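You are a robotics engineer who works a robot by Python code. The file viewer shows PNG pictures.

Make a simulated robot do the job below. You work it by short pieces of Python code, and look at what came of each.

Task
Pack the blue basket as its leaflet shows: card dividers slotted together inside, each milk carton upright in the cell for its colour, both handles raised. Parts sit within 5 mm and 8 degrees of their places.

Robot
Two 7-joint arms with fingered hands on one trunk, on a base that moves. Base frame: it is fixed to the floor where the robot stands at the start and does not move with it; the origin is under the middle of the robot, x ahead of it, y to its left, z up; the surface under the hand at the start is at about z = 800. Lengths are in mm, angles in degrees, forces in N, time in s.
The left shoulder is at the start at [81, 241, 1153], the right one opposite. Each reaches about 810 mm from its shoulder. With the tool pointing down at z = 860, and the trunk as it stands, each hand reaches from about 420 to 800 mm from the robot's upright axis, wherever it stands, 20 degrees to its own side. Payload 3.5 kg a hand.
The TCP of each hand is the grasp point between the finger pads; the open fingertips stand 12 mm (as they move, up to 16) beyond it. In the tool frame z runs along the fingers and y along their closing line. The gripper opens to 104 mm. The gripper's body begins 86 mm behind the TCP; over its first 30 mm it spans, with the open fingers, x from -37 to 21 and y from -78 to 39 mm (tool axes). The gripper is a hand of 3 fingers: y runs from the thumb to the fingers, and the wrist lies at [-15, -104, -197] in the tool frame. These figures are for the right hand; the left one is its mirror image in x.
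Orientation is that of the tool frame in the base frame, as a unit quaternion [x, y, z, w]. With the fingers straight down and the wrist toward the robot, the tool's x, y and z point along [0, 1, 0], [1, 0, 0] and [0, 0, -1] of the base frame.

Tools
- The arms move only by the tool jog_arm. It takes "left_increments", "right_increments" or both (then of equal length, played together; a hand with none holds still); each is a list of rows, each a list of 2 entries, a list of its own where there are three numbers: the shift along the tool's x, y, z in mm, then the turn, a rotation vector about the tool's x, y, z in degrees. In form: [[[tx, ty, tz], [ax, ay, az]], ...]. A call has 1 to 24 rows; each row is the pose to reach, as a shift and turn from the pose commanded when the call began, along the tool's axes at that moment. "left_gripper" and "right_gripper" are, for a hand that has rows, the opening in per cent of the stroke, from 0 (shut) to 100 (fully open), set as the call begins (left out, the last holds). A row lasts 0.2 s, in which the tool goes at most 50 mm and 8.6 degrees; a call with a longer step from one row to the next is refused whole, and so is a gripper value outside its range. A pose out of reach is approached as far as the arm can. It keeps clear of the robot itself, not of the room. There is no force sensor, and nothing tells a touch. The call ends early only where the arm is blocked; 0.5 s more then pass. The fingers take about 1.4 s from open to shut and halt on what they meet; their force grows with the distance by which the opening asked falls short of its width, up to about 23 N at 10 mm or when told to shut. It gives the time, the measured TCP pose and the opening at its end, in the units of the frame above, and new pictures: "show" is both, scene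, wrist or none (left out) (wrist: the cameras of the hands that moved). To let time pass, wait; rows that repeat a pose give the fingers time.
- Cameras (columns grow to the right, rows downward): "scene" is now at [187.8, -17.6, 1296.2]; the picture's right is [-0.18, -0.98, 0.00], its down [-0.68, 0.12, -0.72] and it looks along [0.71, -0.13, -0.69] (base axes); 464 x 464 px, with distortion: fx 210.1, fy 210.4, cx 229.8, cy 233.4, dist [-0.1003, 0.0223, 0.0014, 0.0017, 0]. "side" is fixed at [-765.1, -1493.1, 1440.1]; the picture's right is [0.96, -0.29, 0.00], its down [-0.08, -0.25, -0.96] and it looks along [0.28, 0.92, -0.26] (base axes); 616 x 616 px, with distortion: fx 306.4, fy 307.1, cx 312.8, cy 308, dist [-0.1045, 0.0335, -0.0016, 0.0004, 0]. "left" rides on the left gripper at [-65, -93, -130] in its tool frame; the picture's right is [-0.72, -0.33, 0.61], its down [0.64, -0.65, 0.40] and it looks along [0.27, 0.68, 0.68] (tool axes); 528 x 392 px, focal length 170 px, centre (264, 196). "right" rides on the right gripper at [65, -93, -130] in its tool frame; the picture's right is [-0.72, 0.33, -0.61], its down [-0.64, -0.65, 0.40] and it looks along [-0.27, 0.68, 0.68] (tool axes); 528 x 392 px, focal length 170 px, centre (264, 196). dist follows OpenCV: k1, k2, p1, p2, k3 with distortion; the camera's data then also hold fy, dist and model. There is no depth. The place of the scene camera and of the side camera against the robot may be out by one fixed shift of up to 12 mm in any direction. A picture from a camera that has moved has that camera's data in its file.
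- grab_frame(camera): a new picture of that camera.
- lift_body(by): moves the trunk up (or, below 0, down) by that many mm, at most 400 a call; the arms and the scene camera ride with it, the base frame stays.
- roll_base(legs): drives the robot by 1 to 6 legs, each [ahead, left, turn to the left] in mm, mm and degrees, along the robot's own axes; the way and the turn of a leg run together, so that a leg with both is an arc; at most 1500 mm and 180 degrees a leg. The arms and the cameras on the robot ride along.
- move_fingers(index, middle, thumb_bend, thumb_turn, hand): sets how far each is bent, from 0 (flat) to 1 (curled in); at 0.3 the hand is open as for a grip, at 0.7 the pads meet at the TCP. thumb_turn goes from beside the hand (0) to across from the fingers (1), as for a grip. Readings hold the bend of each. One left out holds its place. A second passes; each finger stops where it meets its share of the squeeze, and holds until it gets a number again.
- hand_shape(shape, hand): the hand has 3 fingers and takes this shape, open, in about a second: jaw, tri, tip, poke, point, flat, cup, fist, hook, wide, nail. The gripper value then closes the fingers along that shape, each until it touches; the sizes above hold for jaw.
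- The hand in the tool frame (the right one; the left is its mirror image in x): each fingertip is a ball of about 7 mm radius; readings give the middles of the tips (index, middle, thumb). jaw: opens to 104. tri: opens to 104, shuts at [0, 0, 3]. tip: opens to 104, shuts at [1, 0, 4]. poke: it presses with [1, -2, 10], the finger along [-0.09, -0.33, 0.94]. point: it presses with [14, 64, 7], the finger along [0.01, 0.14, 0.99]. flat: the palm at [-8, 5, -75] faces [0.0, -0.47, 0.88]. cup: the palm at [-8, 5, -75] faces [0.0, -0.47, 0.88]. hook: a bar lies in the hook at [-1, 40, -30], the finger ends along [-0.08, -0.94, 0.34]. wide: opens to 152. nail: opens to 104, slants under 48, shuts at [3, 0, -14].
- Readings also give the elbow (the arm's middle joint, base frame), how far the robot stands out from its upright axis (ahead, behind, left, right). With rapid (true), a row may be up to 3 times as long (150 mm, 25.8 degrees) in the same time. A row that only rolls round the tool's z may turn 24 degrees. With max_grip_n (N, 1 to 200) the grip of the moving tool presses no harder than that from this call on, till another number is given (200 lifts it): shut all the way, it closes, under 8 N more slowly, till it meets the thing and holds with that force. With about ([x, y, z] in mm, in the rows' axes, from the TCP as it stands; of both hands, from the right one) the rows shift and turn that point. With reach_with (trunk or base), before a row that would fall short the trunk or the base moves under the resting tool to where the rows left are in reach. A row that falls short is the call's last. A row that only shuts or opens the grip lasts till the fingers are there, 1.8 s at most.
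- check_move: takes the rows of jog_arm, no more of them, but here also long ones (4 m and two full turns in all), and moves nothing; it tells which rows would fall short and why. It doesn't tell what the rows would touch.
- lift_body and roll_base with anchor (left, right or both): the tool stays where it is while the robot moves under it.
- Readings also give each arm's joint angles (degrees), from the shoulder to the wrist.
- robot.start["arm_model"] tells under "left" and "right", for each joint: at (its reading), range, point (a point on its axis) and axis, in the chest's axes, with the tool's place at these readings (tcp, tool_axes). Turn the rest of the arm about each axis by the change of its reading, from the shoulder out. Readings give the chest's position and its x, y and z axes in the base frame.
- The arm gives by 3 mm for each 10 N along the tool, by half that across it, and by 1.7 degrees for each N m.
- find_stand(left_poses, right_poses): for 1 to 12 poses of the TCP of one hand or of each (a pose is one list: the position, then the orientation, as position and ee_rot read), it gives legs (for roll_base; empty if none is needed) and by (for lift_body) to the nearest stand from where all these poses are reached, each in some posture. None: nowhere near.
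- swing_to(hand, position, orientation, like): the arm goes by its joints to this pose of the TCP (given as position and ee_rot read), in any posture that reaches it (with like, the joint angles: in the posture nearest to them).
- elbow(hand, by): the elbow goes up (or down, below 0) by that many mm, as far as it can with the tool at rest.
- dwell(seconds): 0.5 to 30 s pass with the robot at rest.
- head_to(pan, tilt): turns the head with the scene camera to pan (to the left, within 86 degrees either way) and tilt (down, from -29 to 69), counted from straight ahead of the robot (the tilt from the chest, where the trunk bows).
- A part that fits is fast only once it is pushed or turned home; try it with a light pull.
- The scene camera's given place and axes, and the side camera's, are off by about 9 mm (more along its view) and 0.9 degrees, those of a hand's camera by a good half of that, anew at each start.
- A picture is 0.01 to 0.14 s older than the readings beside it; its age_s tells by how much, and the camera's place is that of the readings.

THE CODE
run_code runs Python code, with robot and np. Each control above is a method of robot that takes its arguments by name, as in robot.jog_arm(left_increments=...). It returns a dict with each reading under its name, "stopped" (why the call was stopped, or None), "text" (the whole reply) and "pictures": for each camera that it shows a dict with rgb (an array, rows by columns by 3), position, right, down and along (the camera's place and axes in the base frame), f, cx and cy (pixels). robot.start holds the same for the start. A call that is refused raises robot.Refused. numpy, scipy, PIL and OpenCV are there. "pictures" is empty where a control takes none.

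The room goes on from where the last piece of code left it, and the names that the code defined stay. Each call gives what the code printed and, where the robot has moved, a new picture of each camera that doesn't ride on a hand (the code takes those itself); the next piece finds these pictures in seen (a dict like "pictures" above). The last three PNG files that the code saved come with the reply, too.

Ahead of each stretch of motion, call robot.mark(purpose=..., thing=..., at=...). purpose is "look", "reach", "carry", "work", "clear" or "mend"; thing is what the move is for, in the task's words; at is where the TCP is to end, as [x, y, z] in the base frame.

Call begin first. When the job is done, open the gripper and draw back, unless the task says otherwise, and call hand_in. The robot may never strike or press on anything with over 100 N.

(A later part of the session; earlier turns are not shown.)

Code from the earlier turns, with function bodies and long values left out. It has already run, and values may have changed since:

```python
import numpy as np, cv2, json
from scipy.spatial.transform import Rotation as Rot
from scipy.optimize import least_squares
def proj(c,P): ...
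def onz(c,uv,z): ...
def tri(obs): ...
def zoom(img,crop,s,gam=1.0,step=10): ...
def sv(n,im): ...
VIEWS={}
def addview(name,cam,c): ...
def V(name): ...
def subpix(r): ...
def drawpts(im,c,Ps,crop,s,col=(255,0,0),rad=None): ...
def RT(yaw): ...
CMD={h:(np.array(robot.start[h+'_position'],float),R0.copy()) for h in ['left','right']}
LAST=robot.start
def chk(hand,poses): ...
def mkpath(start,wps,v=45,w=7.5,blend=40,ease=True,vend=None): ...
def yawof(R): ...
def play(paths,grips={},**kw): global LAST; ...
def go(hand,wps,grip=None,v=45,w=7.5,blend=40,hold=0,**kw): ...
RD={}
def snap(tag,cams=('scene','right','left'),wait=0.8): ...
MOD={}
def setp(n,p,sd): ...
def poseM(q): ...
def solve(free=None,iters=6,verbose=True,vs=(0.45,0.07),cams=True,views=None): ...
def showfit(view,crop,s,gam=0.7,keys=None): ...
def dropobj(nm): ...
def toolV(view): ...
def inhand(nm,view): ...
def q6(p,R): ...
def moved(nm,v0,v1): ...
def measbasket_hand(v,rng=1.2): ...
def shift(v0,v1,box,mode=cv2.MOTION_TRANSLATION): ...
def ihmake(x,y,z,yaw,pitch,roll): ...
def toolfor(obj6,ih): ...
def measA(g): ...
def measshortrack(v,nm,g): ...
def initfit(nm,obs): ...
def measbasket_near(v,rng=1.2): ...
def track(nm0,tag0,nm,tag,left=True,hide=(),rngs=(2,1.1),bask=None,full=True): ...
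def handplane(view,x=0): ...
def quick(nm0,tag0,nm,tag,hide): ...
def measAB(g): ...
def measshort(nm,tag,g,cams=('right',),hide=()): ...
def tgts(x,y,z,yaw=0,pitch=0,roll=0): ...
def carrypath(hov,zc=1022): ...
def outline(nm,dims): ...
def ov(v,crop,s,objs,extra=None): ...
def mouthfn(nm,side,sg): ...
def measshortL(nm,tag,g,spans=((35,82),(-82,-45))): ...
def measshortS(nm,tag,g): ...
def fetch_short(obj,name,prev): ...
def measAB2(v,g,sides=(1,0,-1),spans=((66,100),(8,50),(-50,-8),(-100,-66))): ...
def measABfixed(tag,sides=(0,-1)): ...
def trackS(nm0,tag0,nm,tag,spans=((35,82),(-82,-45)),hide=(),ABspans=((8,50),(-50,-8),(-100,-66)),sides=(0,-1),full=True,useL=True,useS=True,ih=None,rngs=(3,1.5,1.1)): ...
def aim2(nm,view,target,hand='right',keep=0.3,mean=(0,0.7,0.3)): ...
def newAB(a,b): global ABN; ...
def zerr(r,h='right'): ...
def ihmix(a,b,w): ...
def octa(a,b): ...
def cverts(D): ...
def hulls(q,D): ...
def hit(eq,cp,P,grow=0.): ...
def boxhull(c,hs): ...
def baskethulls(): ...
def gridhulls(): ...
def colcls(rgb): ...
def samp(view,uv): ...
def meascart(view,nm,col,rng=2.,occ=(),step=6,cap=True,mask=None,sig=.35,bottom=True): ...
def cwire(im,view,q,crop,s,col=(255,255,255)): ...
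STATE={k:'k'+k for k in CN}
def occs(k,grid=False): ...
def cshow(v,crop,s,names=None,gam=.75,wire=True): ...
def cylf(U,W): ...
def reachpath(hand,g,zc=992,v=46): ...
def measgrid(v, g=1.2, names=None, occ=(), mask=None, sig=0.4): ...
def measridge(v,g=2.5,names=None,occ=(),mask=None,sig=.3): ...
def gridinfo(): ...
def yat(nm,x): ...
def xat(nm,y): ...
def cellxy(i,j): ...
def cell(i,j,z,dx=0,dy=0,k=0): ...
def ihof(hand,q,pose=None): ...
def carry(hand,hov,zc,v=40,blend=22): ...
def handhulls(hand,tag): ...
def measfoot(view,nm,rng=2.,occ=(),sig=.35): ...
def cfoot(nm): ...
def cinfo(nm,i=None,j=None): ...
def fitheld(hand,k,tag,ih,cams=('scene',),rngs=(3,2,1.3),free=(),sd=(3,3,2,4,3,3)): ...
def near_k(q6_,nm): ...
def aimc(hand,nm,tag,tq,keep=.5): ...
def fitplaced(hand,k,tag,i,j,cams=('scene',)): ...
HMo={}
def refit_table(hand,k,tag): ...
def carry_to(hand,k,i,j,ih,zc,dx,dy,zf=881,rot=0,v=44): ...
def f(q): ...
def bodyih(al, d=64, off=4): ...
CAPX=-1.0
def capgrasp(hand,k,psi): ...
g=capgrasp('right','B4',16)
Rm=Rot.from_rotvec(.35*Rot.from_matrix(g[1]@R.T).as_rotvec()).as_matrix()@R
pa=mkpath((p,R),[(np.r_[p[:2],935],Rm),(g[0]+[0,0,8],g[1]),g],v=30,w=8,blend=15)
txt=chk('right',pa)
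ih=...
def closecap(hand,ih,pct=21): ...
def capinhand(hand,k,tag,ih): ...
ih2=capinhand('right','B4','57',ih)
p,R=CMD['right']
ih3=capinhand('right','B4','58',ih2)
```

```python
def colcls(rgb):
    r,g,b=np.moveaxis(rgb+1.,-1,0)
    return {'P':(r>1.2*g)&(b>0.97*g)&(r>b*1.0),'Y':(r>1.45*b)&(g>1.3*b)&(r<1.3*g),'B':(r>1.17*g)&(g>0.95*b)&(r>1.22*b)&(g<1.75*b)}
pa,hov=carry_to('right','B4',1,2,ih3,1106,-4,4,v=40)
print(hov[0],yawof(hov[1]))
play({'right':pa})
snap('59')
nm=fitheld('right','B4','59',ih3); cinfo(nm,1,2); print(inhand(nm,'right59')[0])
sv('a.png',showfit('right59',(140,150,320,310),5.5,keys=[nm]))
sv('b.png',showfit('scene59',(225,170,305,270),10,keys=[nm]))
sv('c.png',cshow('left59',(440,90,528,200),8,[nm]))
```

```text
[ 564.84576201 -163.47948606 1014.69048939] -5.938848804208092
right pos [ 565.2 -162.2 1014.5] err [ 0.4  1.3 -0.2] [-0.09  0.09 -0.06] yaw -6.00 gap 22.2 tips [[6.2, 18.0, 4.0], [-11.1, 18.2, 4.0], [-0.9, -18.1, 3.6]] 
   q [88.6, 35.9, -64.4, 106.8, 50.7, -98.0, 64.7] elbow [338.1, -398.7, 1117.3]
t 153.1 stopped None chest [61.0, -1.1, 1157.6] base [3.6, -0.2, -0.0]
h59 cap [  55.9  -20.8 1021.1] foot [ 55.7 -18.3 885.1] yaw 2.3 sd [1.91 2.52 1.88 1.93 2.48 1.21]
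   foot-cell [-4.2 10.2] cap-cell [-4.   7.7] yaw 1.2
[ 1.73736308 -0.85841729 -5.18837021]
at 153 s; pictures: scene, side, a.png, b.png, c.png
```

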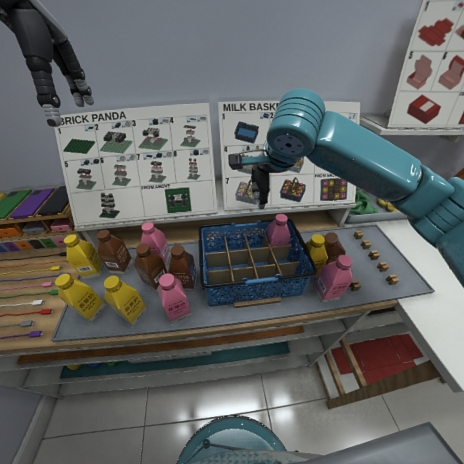

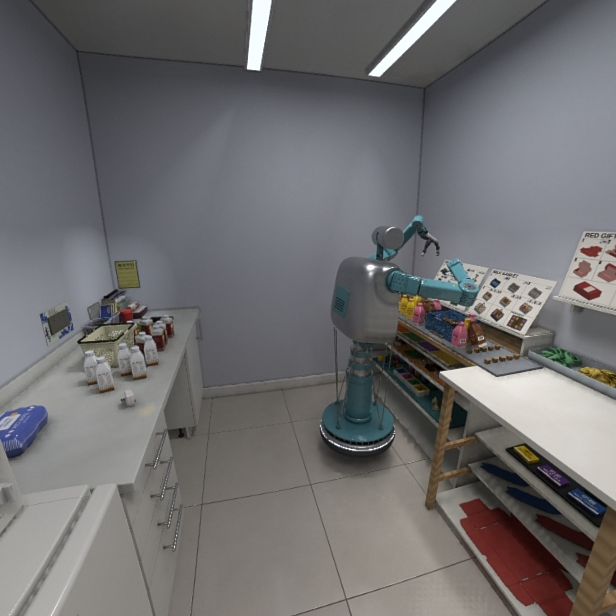

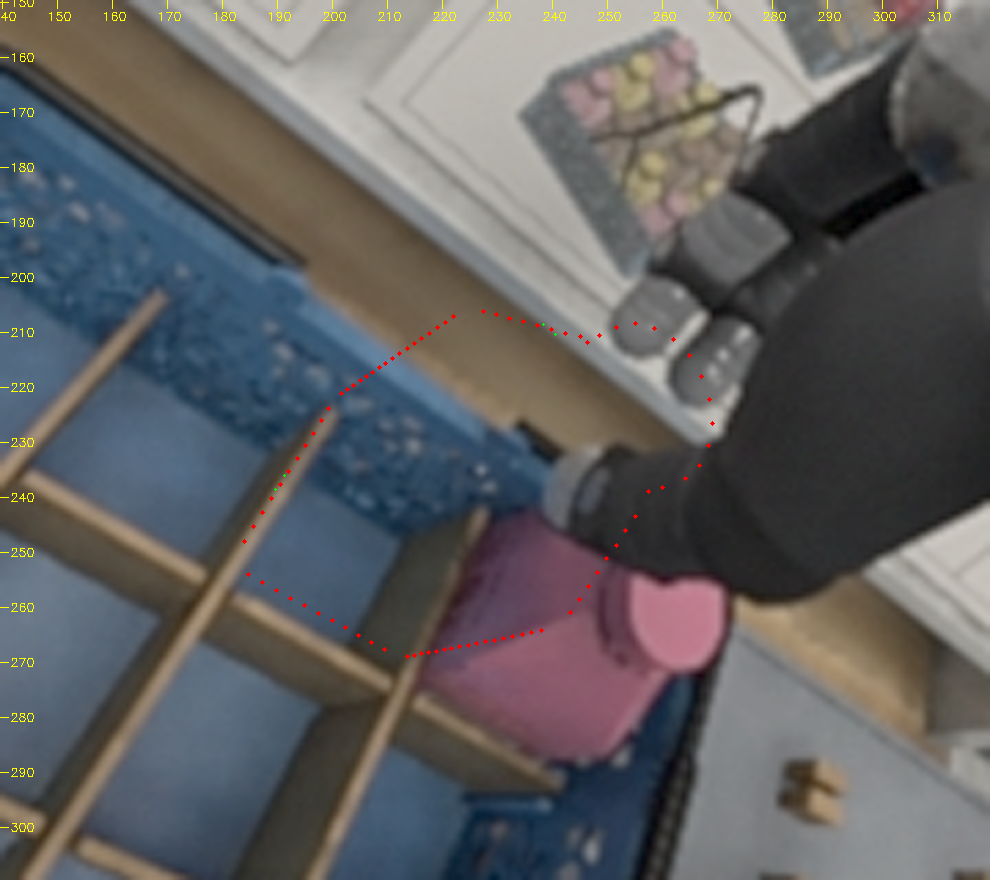

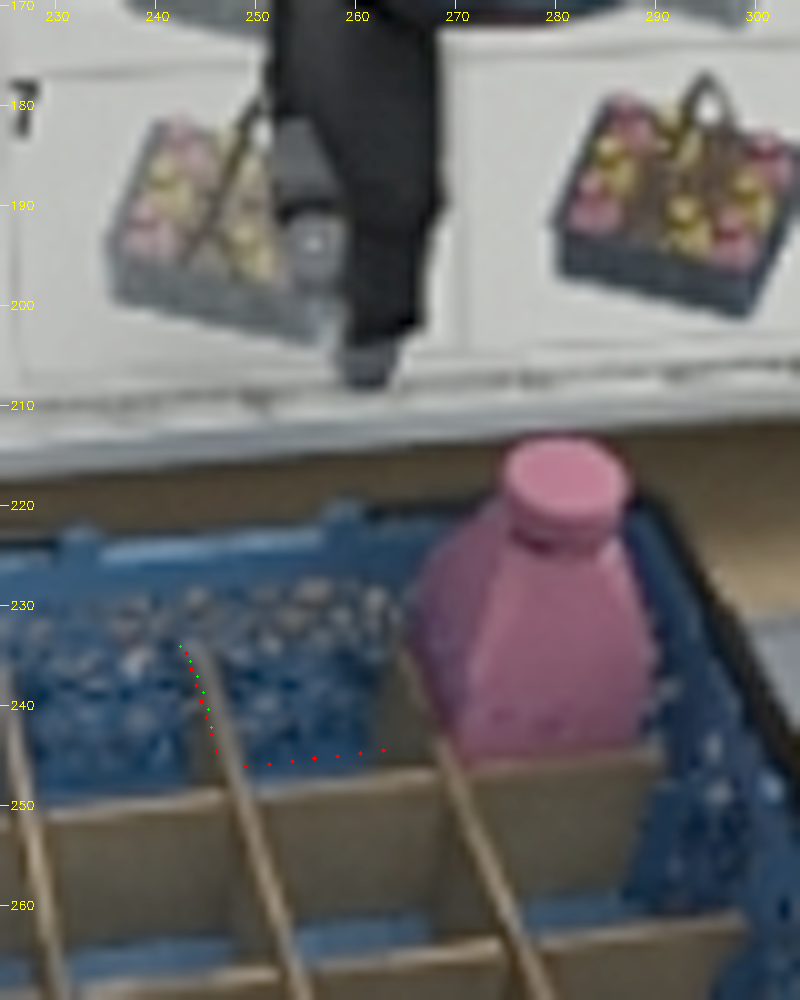

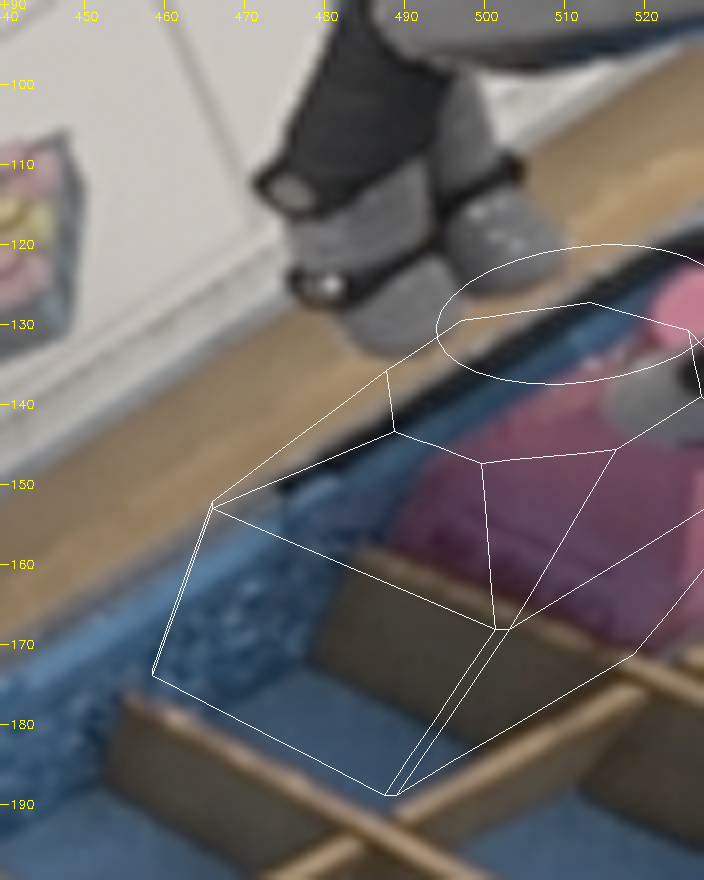

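```python
dropobj('h59'); STATE['B4']=None
addview('side59','side',seen['side'])
sv('a.png',np.hstack([zoom(VIEWS['scene59']['rgb'],(295,215,375,305),8,.8),zoom(VIEWS['side59']['rgb'],(445,305,505,365),12,.8)]))
sv('b.png',zoom(VIEWS['right59']['rgb'],(200,260,380,392),5.5,.7))
ims=[zoom(VIEWS['right'+t]['rgb'],(225,190,290,262),6,.6) for t in ('46','47','49','51','57','58')]
sv('c.png',np.vstack([np.hstack(ims[:3]),np.hstack(ims[3:])]))
print(RD['58']['text'])
```

```text
clock: 148.2
left_position: [541.8, 147.6, 1239.1]
left_ee_rot: [0.707, 0.707, 0.0, 0.0]
left_finger_gap: 103.8
left_shape: jaw
left_bend: [0.3, 0.3, 0.3, 0.97]
left_fingertips: [[-6.1, 58.3, 3.6], [11.3, 59.2, 4.3], [-0.5, -59.0, 1.3]]
left_joint angles: [113.4, 23.9, -51.6, 86.6, 64.7, -115.0, 49.7]
left_elbow: [354.9, 342.2, 1237.5]
right_position: [440.0, -590.1, 951.3]
right_ee_rot: [0.602, 0.798, -0.001, -0.001]
right_finger_gap: 24.6
right_shape: jaw
right_bend: [0.61, 0.61, 0.6, 1.0]
right_fingertips: [[6.8, 19.2, 3.5], [-11.2, 19.4, 4.0], [-0.1, -21.6, 3.6]]
right_joint angles: [60.2, 97.4, -57.3, 83.5, 116.7, -52.5, -37.2]
right_elbow: [76.2, -542.5, 1177.1]
right joints allow a turn about the tool's z of: [120.0, -60.0]
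trunk travel left (down, up): [-251.0, 503.0]
robot x, y, heading: [3.6, -0.2, -0.0]
stands out: [619.0, 240.0, 419.0, 684.0]
chest position: [61.1, -1.4, 1157.8]
chest axes: [[0.9855, 0.0, -0.1694], [0.0, 1.0, 0.0003], [0.1694, -0.0003, 0.9855]]
head pan, tilt: [-10.1, 43.9]
at 153 s; pictures: a.png, b.png, c.png
```

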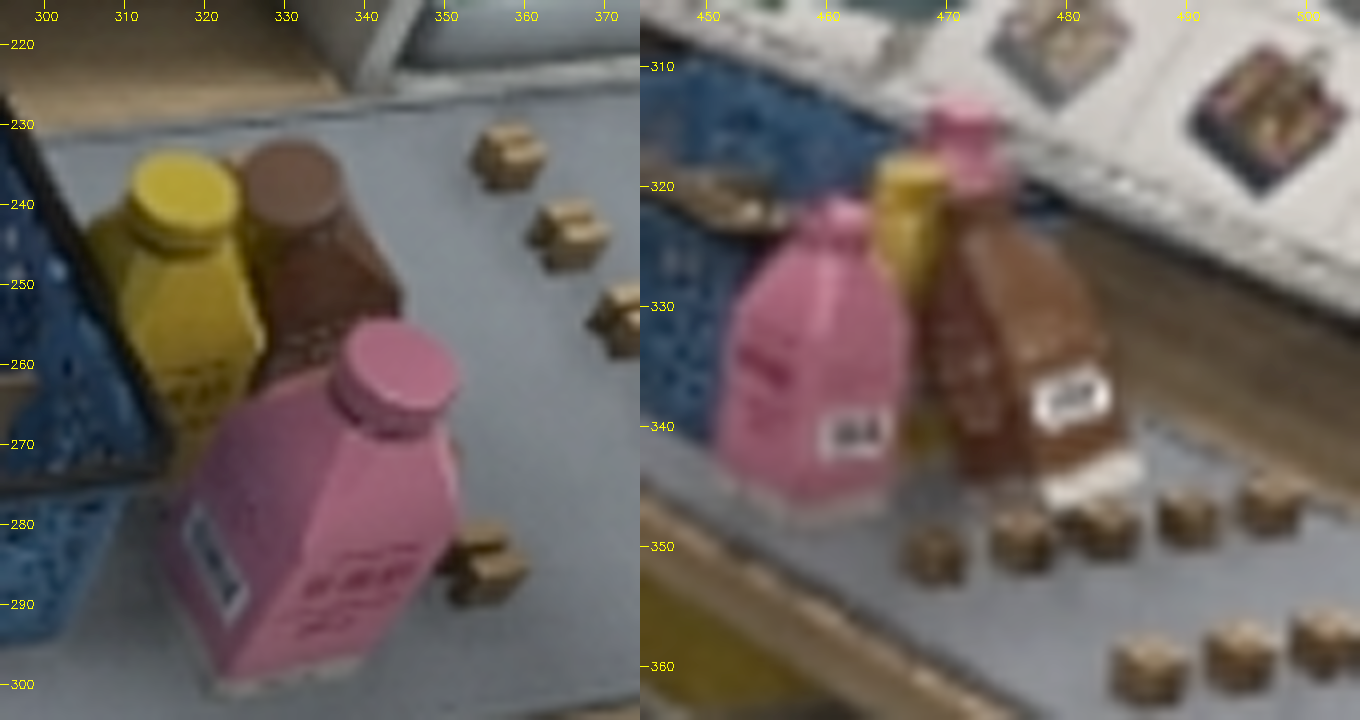

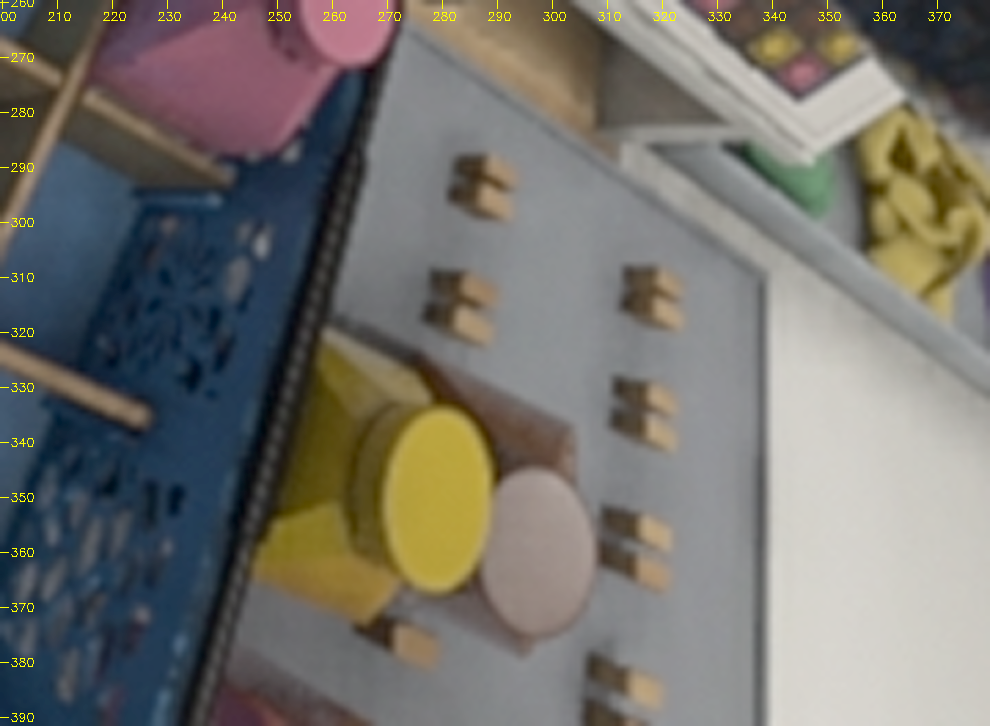

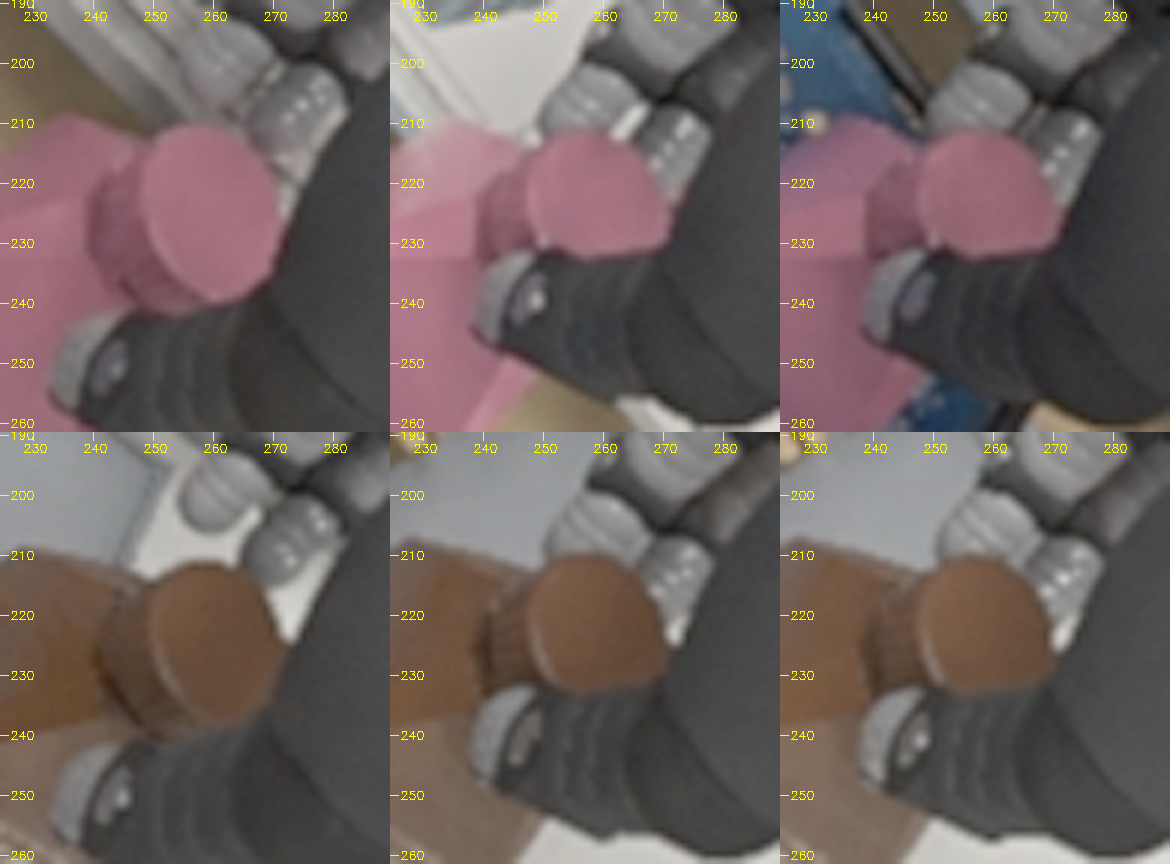

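```python
AM=robot.start['arm_model']
def fk(hand,q,r=None):
    r=r or LAST; m=AM[hand]; p=np.array(m['tcp'],float); R=np.array(m['tool_axes'],float).T; el=np.array(m['point'][3],float)
    for i in range(6,-1,-1):
        a=np.array(m['axis'][i],float); a/=np.linalg.norm(a); o=np.array(m['point'][i],float); D=Rot.from_rotvec(a*np.radians(q[i]-m['at'][i])).as_matrix()
        p=o+D@(p-o); R=D@R
        if i<3: el=o+D@(el-o)
    C=np.array(r['chest axes']).T; c=np.array(r['chest position']); return c+C@p,C@R,c+C@el
print(fk('right',RD['58']['right_joint angles'])[::2],fk('right',RD['59']['right_joint angles'])[::2])
def ik(hand,pose,q0,wq=0.02):
    lo,hi=np.array(AM[hand]['range']).T
    def f(q):
        p,R,_=fk(hand,q); return np.r_[p-pose[0],np.degrees(Rot.from_matrix(R@pose[1].T).as_rotvec())*4,(q-q0)*wq]
    s=least_squares(f,np.clip(q0,lo+.1,hi-.1),bounds=(lo,hi)); return s.x,np.linalg.norm(s.fun[:6])
q=np.array(RD['58']['right_joint angles'])
for P in pa:
    q,e=ik('right',P,q); print(P[0].round(),q.round(),round(e,1),fk('right',q)[2].round())
# leaning cartons
setp('lB4',[485,-325,938,-10,0,-20],[15,15,10,15,15,15]); setp('lY4',[478,-290,946,-6,0,-4],[10,10,3,10,10,10])
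def capfit(nm,obs):
    P=tri([(V(v),uv) for v,uv in obs]); print(nm,P); MOD[nm]['p'][:3]=MOD[nm]['p0'][:3]=P[0]
capfit('lB4',[('scene59',(330.8,237.2)),('right59',(297.3,360))]); capfit('lY4',[('scene59',(317.2,238.3)),('right59',(279,350.3))])
sv('a.png',np.hstack([cshow('scene59',(295,215,375,305),8,['lB4','lY4']),cshow('side59',(445,305,505,365),12,['lB4','lY4'])]))
sv('b.png',cshow('right59',(220,300,340,392),8,['lB4','lY4']))
```

```text
(array([ 439.20223963, -590.33228911,  951.74960336]), array([  79.10366534, -543.76001275, 1175.63323302])) (array([ 565.7111199 , -163.99505103, 1015.04347555]), array([ 337.65015728, -397.45149463, 1116.15693959]))
[ 440. -589.  968.] [ 61.  97. -55.  83. 115. -55. -35.] 0.0 [  79. -544. 1177.]
[ 440. -589. 1000.] [ 63.  97. -50.  83. 113. -61. -33.] 0.0 [  80. -544. 1178.]
[ 440. -589. 1039.] [ 66.  95. -44.  81. 109. -70. -30.] 0.0 [  86. -544. 1175.]
[ 440. -589. 1079.] [ 71.  91. -38.  78. 103. -80. -28.] 0.0 [ 102. -543. 1169.]
[ 444. -576. 1105.] [ 76.  88. -35.  79.  98. -87. -23.] 0.0 [ 117. -542. 1164.]
[ 455. -539. 1106.] [ 76.  88. -35.  87.  96. -84. -13.] 0.0 [ 117. -542. 1163.]
[ 466. -501. 1106.] [ 76.  86. -35.  94.  92. -84.  -3.] 0.0 [ 127. -541. 1160.]
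[ 477. -463. 1106.] [ 78.  82. -36. 100.  88. -86.   7.] 0.0 [ 144. -538. 1153.]
[ 488. -425. 1106.] [ 80.  77. -37. 104.  83. -89.  16.] 0.0 [ 169. -531. 1147.]
[ 499. -387. 1106.] [ 83.  71. -39. 108.  78. -92.  24.] 0.0 [ 197. -521. 1142.]
[ 510. -350. 1106.] [ 85.  65. -41. 110.  73. -96.  32.] 0.0 [ 227. -506. 1139.]
[ 522. -312. 1106.] [ 88.  58. -44. 110.  69. -99.  39.] 0.0 [ 258. -487. 1138.]
[ 533. -274. 1106.] [  90.   51.  -47.  110.   65. -102.   45.] 0.0 [ 287. -463. 1139.]
[ 544. -236. 1106.] [  92.   44.  -50.  108.   61. -105.   51.] 0.0 [ 313. -436. 1143.]
[ 555. -198. 1106.] [  94.   37.  -53.  105.   58. -107.   55.] 0.0 [ 335. -405. 1148.]
[ 564. -167. 1099.] [  95.   32.  -56.  102.   55. -108.   59.] 0.0 [ 350. -380. 1148.]
[ 565. -163. 1076.] [  92.   32.  -57.  103.   53. -106.   60.] 0.0 [ 349. -382. 1135.]
[ 565. -163. 1063.] [  91.   33.  -58.  104.   52. -105.   61.] 0.0 [ 347. -384. 1128.]
[ 565. -163. 1057.] [  90.   33.  -58.  105.   52. -104.   61.] 0.0 [ 346. -385. 1124.]
[ 565. -163. 1045.] [  89.   33.  -58.  106.   51. -103.   62.] 0.0 [ 344. -388. 1118.]
[ 565. -163. 1030.] [  87.   34.  -59.  106.   49. -102.   62.] 0.0 [ 341. -390. 1110.]
[ 565. -163. 1020.] [  86.   34.  -60.  107.   49. -101.   63.] 0.0 [ 339. -391. 1105.]
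[ 565. -163. 1015.] [  85.   35.  -60.  107.   48. -100.   63.] 0.0 [ 338. -392. 1102.]
lB4 (array([ 476.37709214, -321.63673771,  947.74258527]), [array([ 0., -0.]), array([ 0., -0.])])
lY4 (array([ 479.08805568, -286.5936347 ,  948.03539808]), [array([ 0. , -0.1]), array([-0.1, -0. ])])
at 153 s; pictures: a.png, b.png
```

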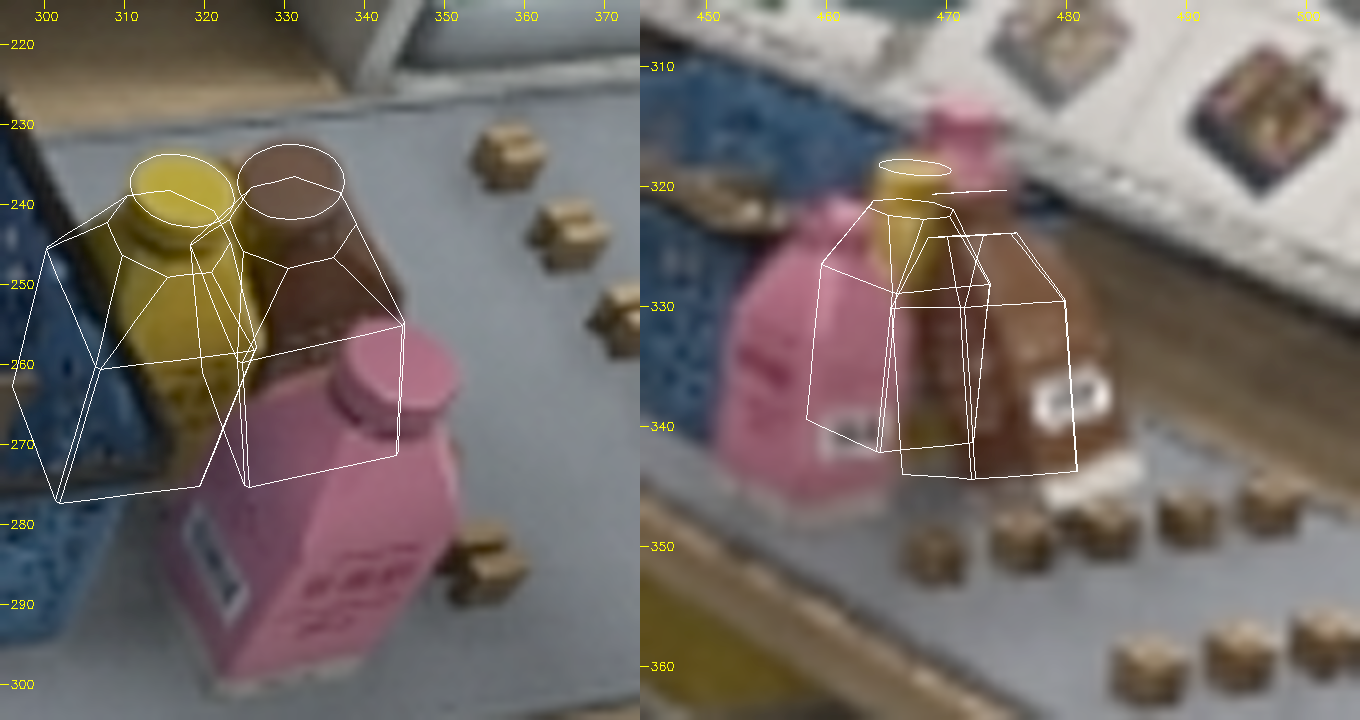

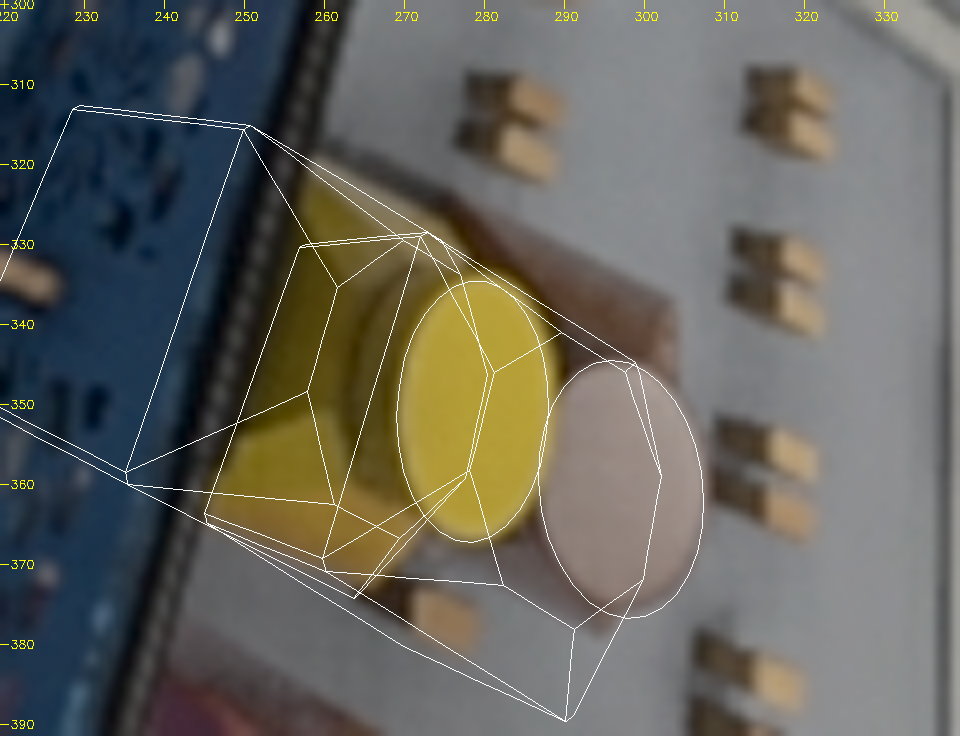

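```python
h=25.3
obs=[('scene59',[0,0,0],(330.8,237.2)),('right59',[0,0,0],(297.3,360)),('side59',[-h,-h,-138],(478.5,347)),('side59',[h,-h,-138],(486.3,343.8)),('side59',[-h,-h,-49],(476.3,331.5)),('side59',[h,-h,-49],(483,329.5)),
('right59',[h,-h,-49],(303.8,337)),('right59',[-h,-h,-49],(295.5,379.3)),('scene59',[-h,-h,-49],(344.7,253))]
def f(q):
    p,R=poseM(q); return np.concatenate([proj(V(v),np.array(P)@R.T+p)-np.array(uv) for v,P,uv in obs])
s=least_squares(f,[476,-321,947,0,0,-25]); print(s.x.round(1),f(s.x).round(1))
dropobj('lB4'); setp('lB4',s.x,[2,2,2,4,3,3]); setp('lY4',[479,-286.6,948,-6,0,-6],[2,2,2,5,4,4]); STATE['B4']='lB4'; STATE['Y4']='lY4'
for g_ in (2,1.3):
    for k in ('B4','Y4'):
        for v in ['scene59','right59','side59']: meascart(v,STATE[k],k[0],g_*(1 if v[0]=='r' else .7),occs(k),step=5,bottom=False)
    solve(free=['lB4','lY4'],cams=False,verbose=0)
for n in ('lB4','lY4'):
    p,R=poseM(MOD[n]['p']); Vv=cverts(MOD['CD']['p']); Vv[:8,2]=-138.5; print(n,MOD[n]['p'].round(1),'foot corners',(Vv@R.T+p).round(0)[:8:2].tolist())
sv('a.png',np.hstack([cshow('scene59',(295,215,375,305),8,['lB4','lY4']),cshow('side59',(445,305,505,365),12,['lB4','lY4'])]))
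sv('b.png',cshow('right59',(220,300,340,392),8,['lB4','lY4']))
for uv in [(354.5,285.5),(332.5,246)]: print('rack',onz(V('scene36'),uv,820).round(0))
```

```text
[ 476.6 -323.7  946.2   -1.6   -8.9  -24. ] [ 0.5  0.3  0.2 -0.2  0.5  0.7  0.5  1.3 -2.  -0.7 -1.  -1.1 -0.3  0.3 -0.5 -0.4  0.7 -1.4]
lB4 [ 476.6 -322.7  947.    -1.3   -8.9  -23.5] foot corners [[518.0, -401.0, 835.0], [521.0, -355.0, 815.0], [472.0, -355.0, 808.0], [469.0, -401.0, 828.0]]
lY4 [ 479.7 -287.6  948.5   -2.6   -0.2   -5.2] foot corners [[504.0, -326.0, 813.0], [505.0, -276.0, 808.0], [455.0, -275.0, 808.0], [454.0, -325.0, 813.0]]
rack [ 404. -400.  820.]
rack [ 547. -414.  820.]
at 153 s; pictures: a.png, b.png
```

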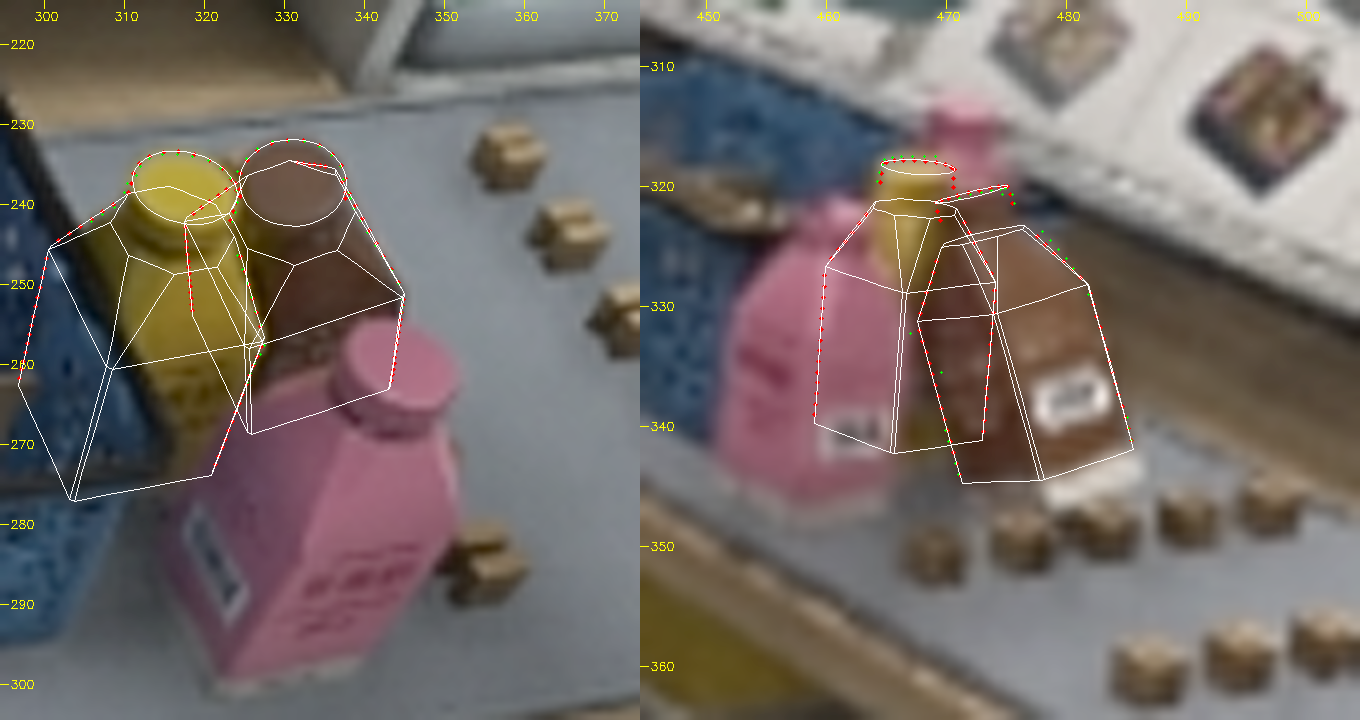

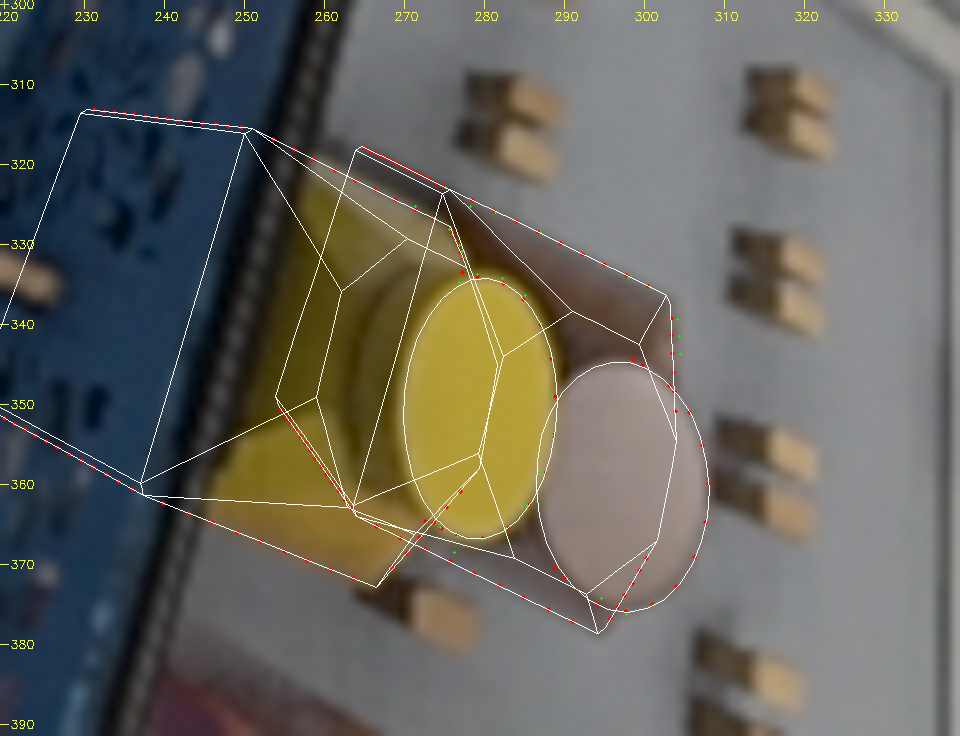

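```python
def flow(v0,v1,c,h=7):
    a=cv2.cvtColor(VIEWS[v0]['rgb'],cv2.COLOR_RGB2GRAY).astype(np.float32); b=cv2.cvtColor(VIEWS[v1]['rgb'],cv2.COLOR_RGB2GRAY).astype(np.float32)
    s=6; A=cv2.resize(a[c[1]-h:c[1]+h+1,c[0]-h:c[0]+h+1],None,fx=s,fy=s,interpolation=cv2.INTER_CUBIC); B=cv2.resize(b[c[1]-h-3:c[1]+h+4,c[0]-h-3:c[0]+h+4],None,fx=s,fy=s,interpolation=cv2.INTER_CUBIC)
    r=cv2.matchTemplate(B,A,cv2.TM_CCOEFF_NORMED); x,y,m=subpix(r); return np.round([x/s-3,y/s-3,m],2)
print('B4 57->58')
for n_,c_ in dict(text=(213,256),bar=(203,232),cap=(251,222),idx=(259,205),mid=(273,212),thumb=(244,241),palm=(305,170)).items(): print(n_,flow('right57','right58',c_))
print('P3')
for a_,b_ in(('46','47'),('47','48'),('48','49')):
    print(a_,b_,[ (n_,flow('right'+a_,'right'+b_,c_)) for n_,c_ in dict(bar=(204,256),cap=(248,224),thumb=(246,240)).items()])
c=V('right58'); p,R=toolV('right58')
for nm_,P in dict(cap=[10,-10,-4],text=[0,-25,85]).items():
    P=np.array(P,float); print(nm_,[(proj(c,p+R@(P+e))-proj(c,p+R@P)).round(2) for e in np.eye(3)])
sv('a.png',np.hstack([zoom(VIEWS['right'+t]['rgb'],(175,190,290,280),5,.6) for t in ('57','58')]))
print([ (t,RD[t]['right_bend']) for t in ('46','47','48','49','51','52','54','57','58','59')])
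```

```text
B4 57->58
text [-0.97 -0.24  0.73]
bar [-1.19  0.1   0.93]
cap [-0.06  0.63  0.98]
idx [ 0.28 -0.18  0.98]
mid [-0.03 -0.    0.98]
thumb [-0.27  0.56  0.94]
palm [0.02 0.66 0.96]
P3
46 47 [('bar', array([-1.78, -0.57,  0.87])), ('cap', array([-0.46, -0.47,  0.77])), ('thumb', array([-3. ,  1.5, -1. ]))]
47 48 [('bar', array([ 0.27, -0.26,  0.84])), ('cap', array([-0.07, -0.13,  0.98])), ('thumb', array([-0.18, -0.1 ,  0.95]))]
48 49 [('bar', array([-1.,  3., -1.])), ('cap', array([ 0.01, -0.16,  0.95])), ('thumb', array([-0.04, -0.03,  0.99]))]
cap [array([-0.77, -0.63]), array([ 0.41, -0.8 ]), array([-0.58,  0.29])]
text [array([-0.63, -0.43]), array([ 0.43, -0.71]), array([-0.32,  0.11])]
[('46', [0.52, 0.53, 0.5, 1.0]), ('47', [0.63, 0.62, 0.6, 1.0]), ('48', [0.64, 0.62, 0.6, 1.0]), ('49', [0.64, 0.62, 0.6, 1.0]), ('51', [0.52, 0.52, 0.52, 1.0]), ('52', [0.71, 0.71, 0.7, 1.0]), ('54', [0.52, 0.53, 0.55, 1.0]), ('57', [0.61, 0.62, 0.6, 1.0]), ('58', [0.61, 0.61, 0.6, 1.0]), ('59', [0.62, 0.61, 0.61, 1.0])]
at 153 s; pictures: a.png
```

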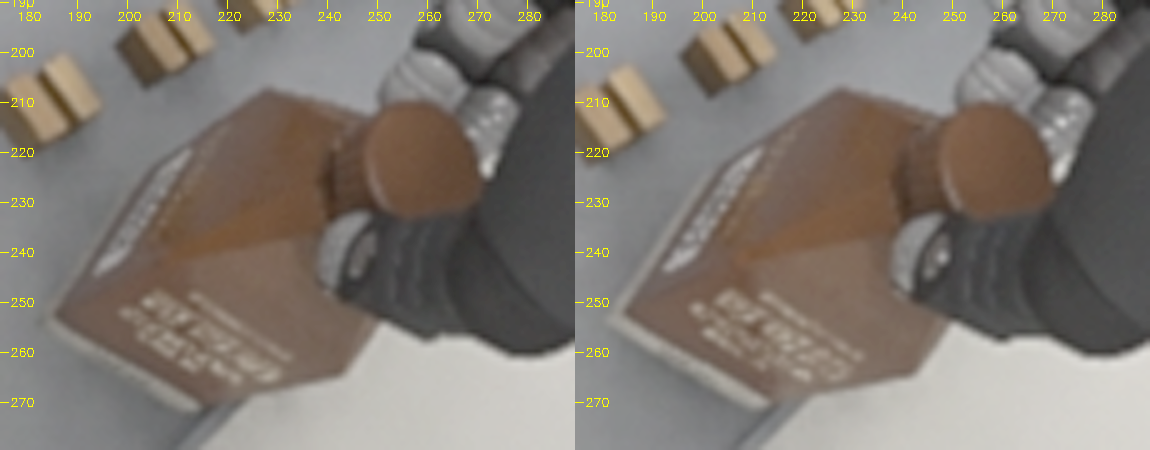

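```python
c=V('right59'); p,R=toolV('right59')
print([proj(c,p+R@np.array(t)).round(1) for t in [(6,18.1,3.9),(-11,18.1,3.9),(0,-18.5,3)]])
sv('b.png',drawpts(zoom(VIEWS['right59']['rgb'],(230,185,300,260),12,.6),c,[p+R@np.array(t) for t in [(6,18.1,3.9),(-11,18.1,3.9),(0,-18.5,3)]],(230,185,300,260),12,rad=7))
CAPX=-0.7; CAPZ=-6.5
def capih(hand,rel):
    s=1 if hand=='right' else -1
    return np.array([CAPX*s,0.3,CAPZ]),RT(rel).T
ihc=capih('right',-3); g=toolfor(MOD['lB4']['p'],ihc); g=(g[0]+[0.6,-0.3,-0.3],g[1])
p,R=CMD['right']; ax=g[1][:,2]
pa=mkpath((p,R),[(g[0]-ax*75,g[1]),(g[0]-ax*22,g[1])],v=36,w=7,blend=25); pa+=mkpath(pa[-1],[g],v=8)
txt=chk('right',pa); print(txt,g[0])
if txt.startswith('every row'):
    robot.mark(purpose='mend',thing='leaning brown milk carton',at=g[0].round().tolist())
    r=play({'right':pa},{'right':45})
    snap('60',cams=('scene','right'))
    for g_ in (3,2,1.3):
        meascart('right60','lB4','B',g_,occs('B4'),step=4,mask=HMo['right'],sig=.25); solve(free=['lB4'],cams=False,verbose=0)
    ih=inhand('lB4','right60'); print(MOD['lB4']['p'].round(1),ih[0].round(1))
    sv('a.png',cshow('right60',(150,150,340,330),5,['lB4']))
```

```text
[array([256.3, 209.6]), array([267.1, 218.9]), array([247.7, 240. ])]
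every row is in reach
right fingertips at the last pose, as now bent (base frame): [[496.0, -322.0, 938.0], [494.0, -337.0, 945.0], [459.0, -324.0, 935.0]] [ 477.84767657 -324.95753792  940.49772654]
right pos [ 477.1 -323.3  940.2] err [-0.7  1.7 -0.3] [-0.2   0.2   0.13] yaw -3.93 gap 46.1 tips [[6.1, 29.7, 4.4], [-10.8, 29.7, 3.4], [0.4, -31.1, 2.6]] 
   q [78.9, 65.3, -78.2, 136.1, 27.2, -96.7, 64.0] elbow [224.2, -504.3, 1107.0]
t 156.2 stopped None chest [61.0, -1.1, 1158.0] base [3.6, -0.2, -0.0]
[ 476.8 -322.1  947.6   -1.2   -8.6  -23.7] [-1.4 -0.3 -6.3]
at 156 s; pictures: scene, side, b.png, a.png
```

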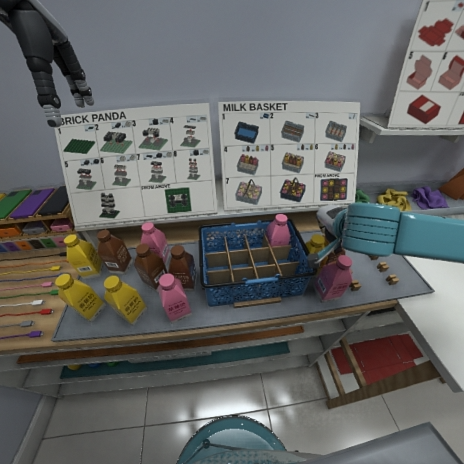

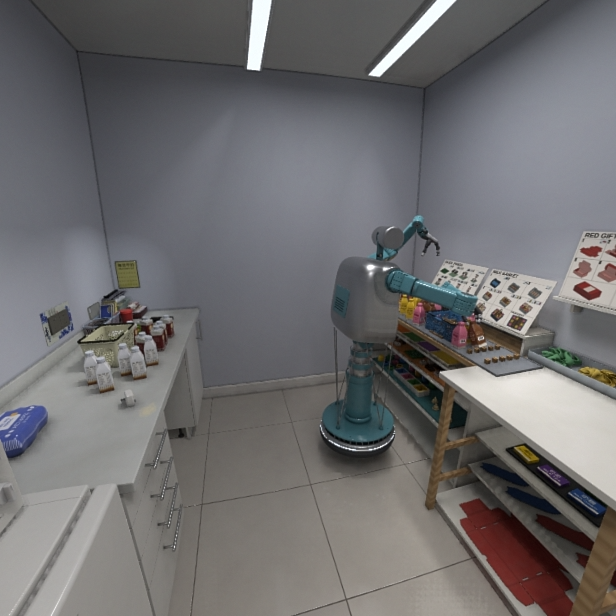

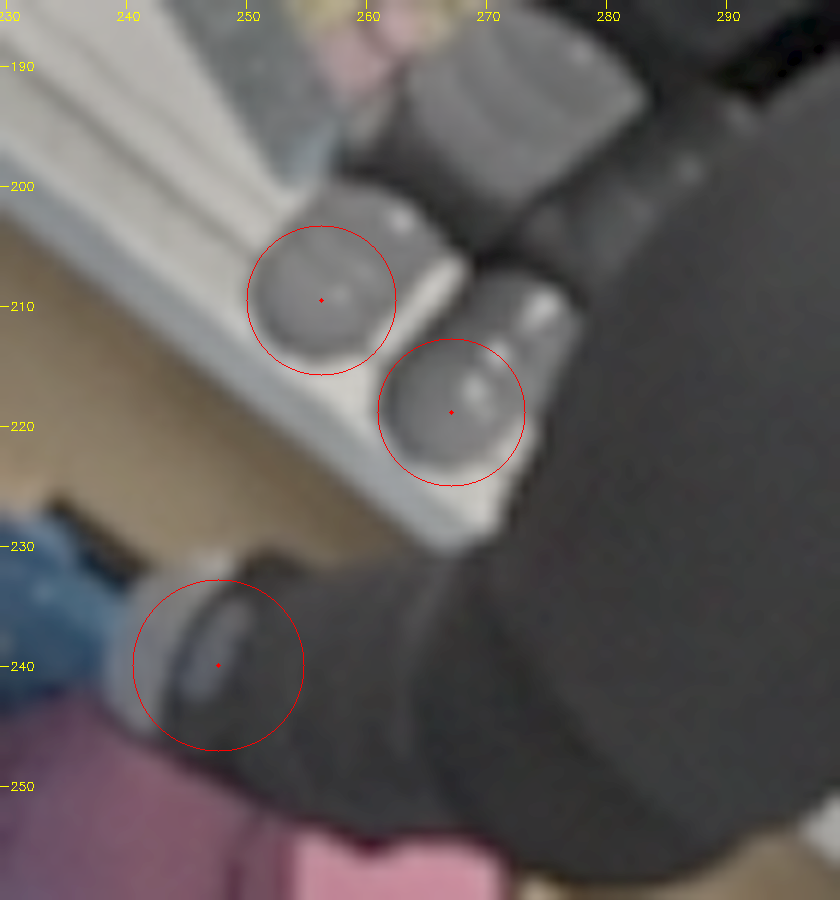

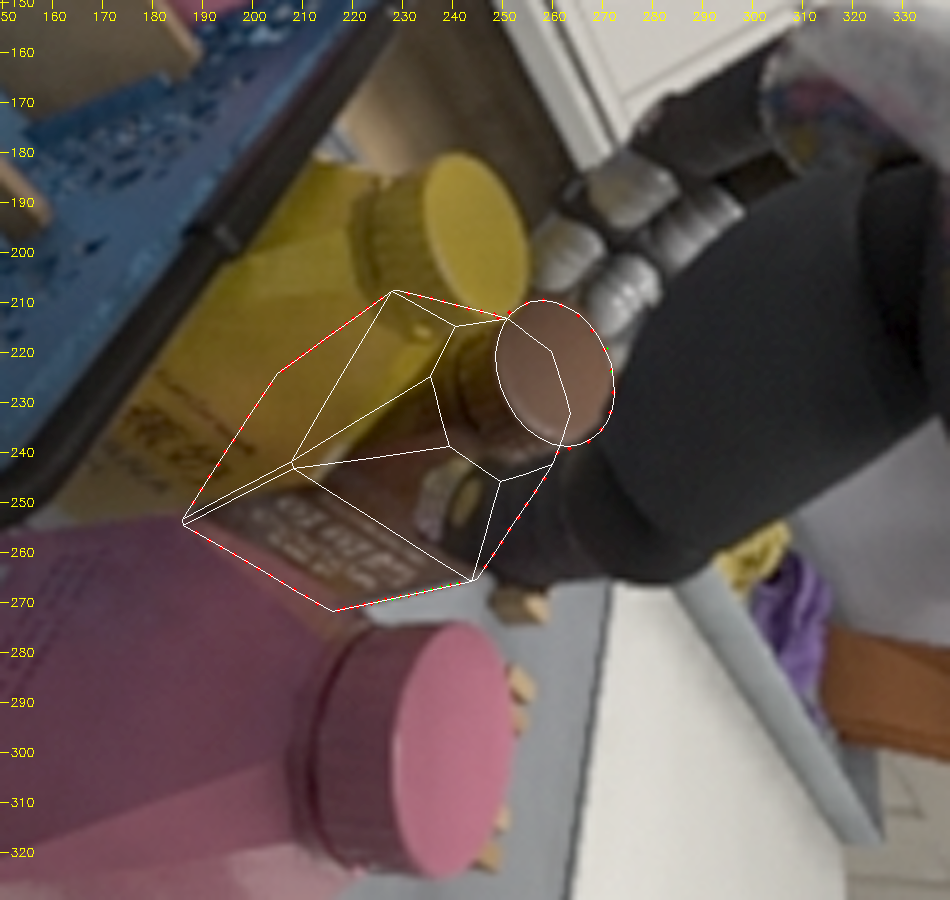

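```python
CAPX=-0.9
r=closecap('right',ih,pct=0)
snap('61',cams=('right',),wait=1.0)
def tipx(r,hand):
    I,M,T=[np.array(t[:2]) for t in r[hand+'_fingertips']]
    A=2*np.array([M-T,I-T]); b=np.array([M@M-T@T,I@I-T@T]); c=np.linalg.solve(A,b); return c.round(1),np.linalg.norm(c-T).round(1)
print(tipx(r,'right'))
ih2=capinhand('right','B4','61',ih)
sv('a.png',np.hstack([zoom(VIEWS['right'+t]['rgb'],(215,185,290,265),7,.6) for t in ('60','61')]))
```

```text
right pos [ 478.8 -324.7  941.1] err [1.  0.7 0.4] [-0.36  0.02 -0.01] yaw -4.05 gap 22.5 tips [[5.4, 16.7, 3.9], [-12.0, 16.4, 3.6], [-0.3, -20.7, 3.1]] 
   q [78.9, 65.4, -78.1, 136.2, 27.2, -96.5, 63.9] elbow [222.8, -501.5, 1105.7]
t 157.8 stopped None chest [60.9, -1.1, 1158.0] base [3.6, -0.2, -0.0]
(array([-3. , -1.2]), np.float64(19.7))
in hand [-2.8 -0.7 -5.1] turn [0.3 1.8 1.5]
at 158 s; pictures: scene, side, a.png
```

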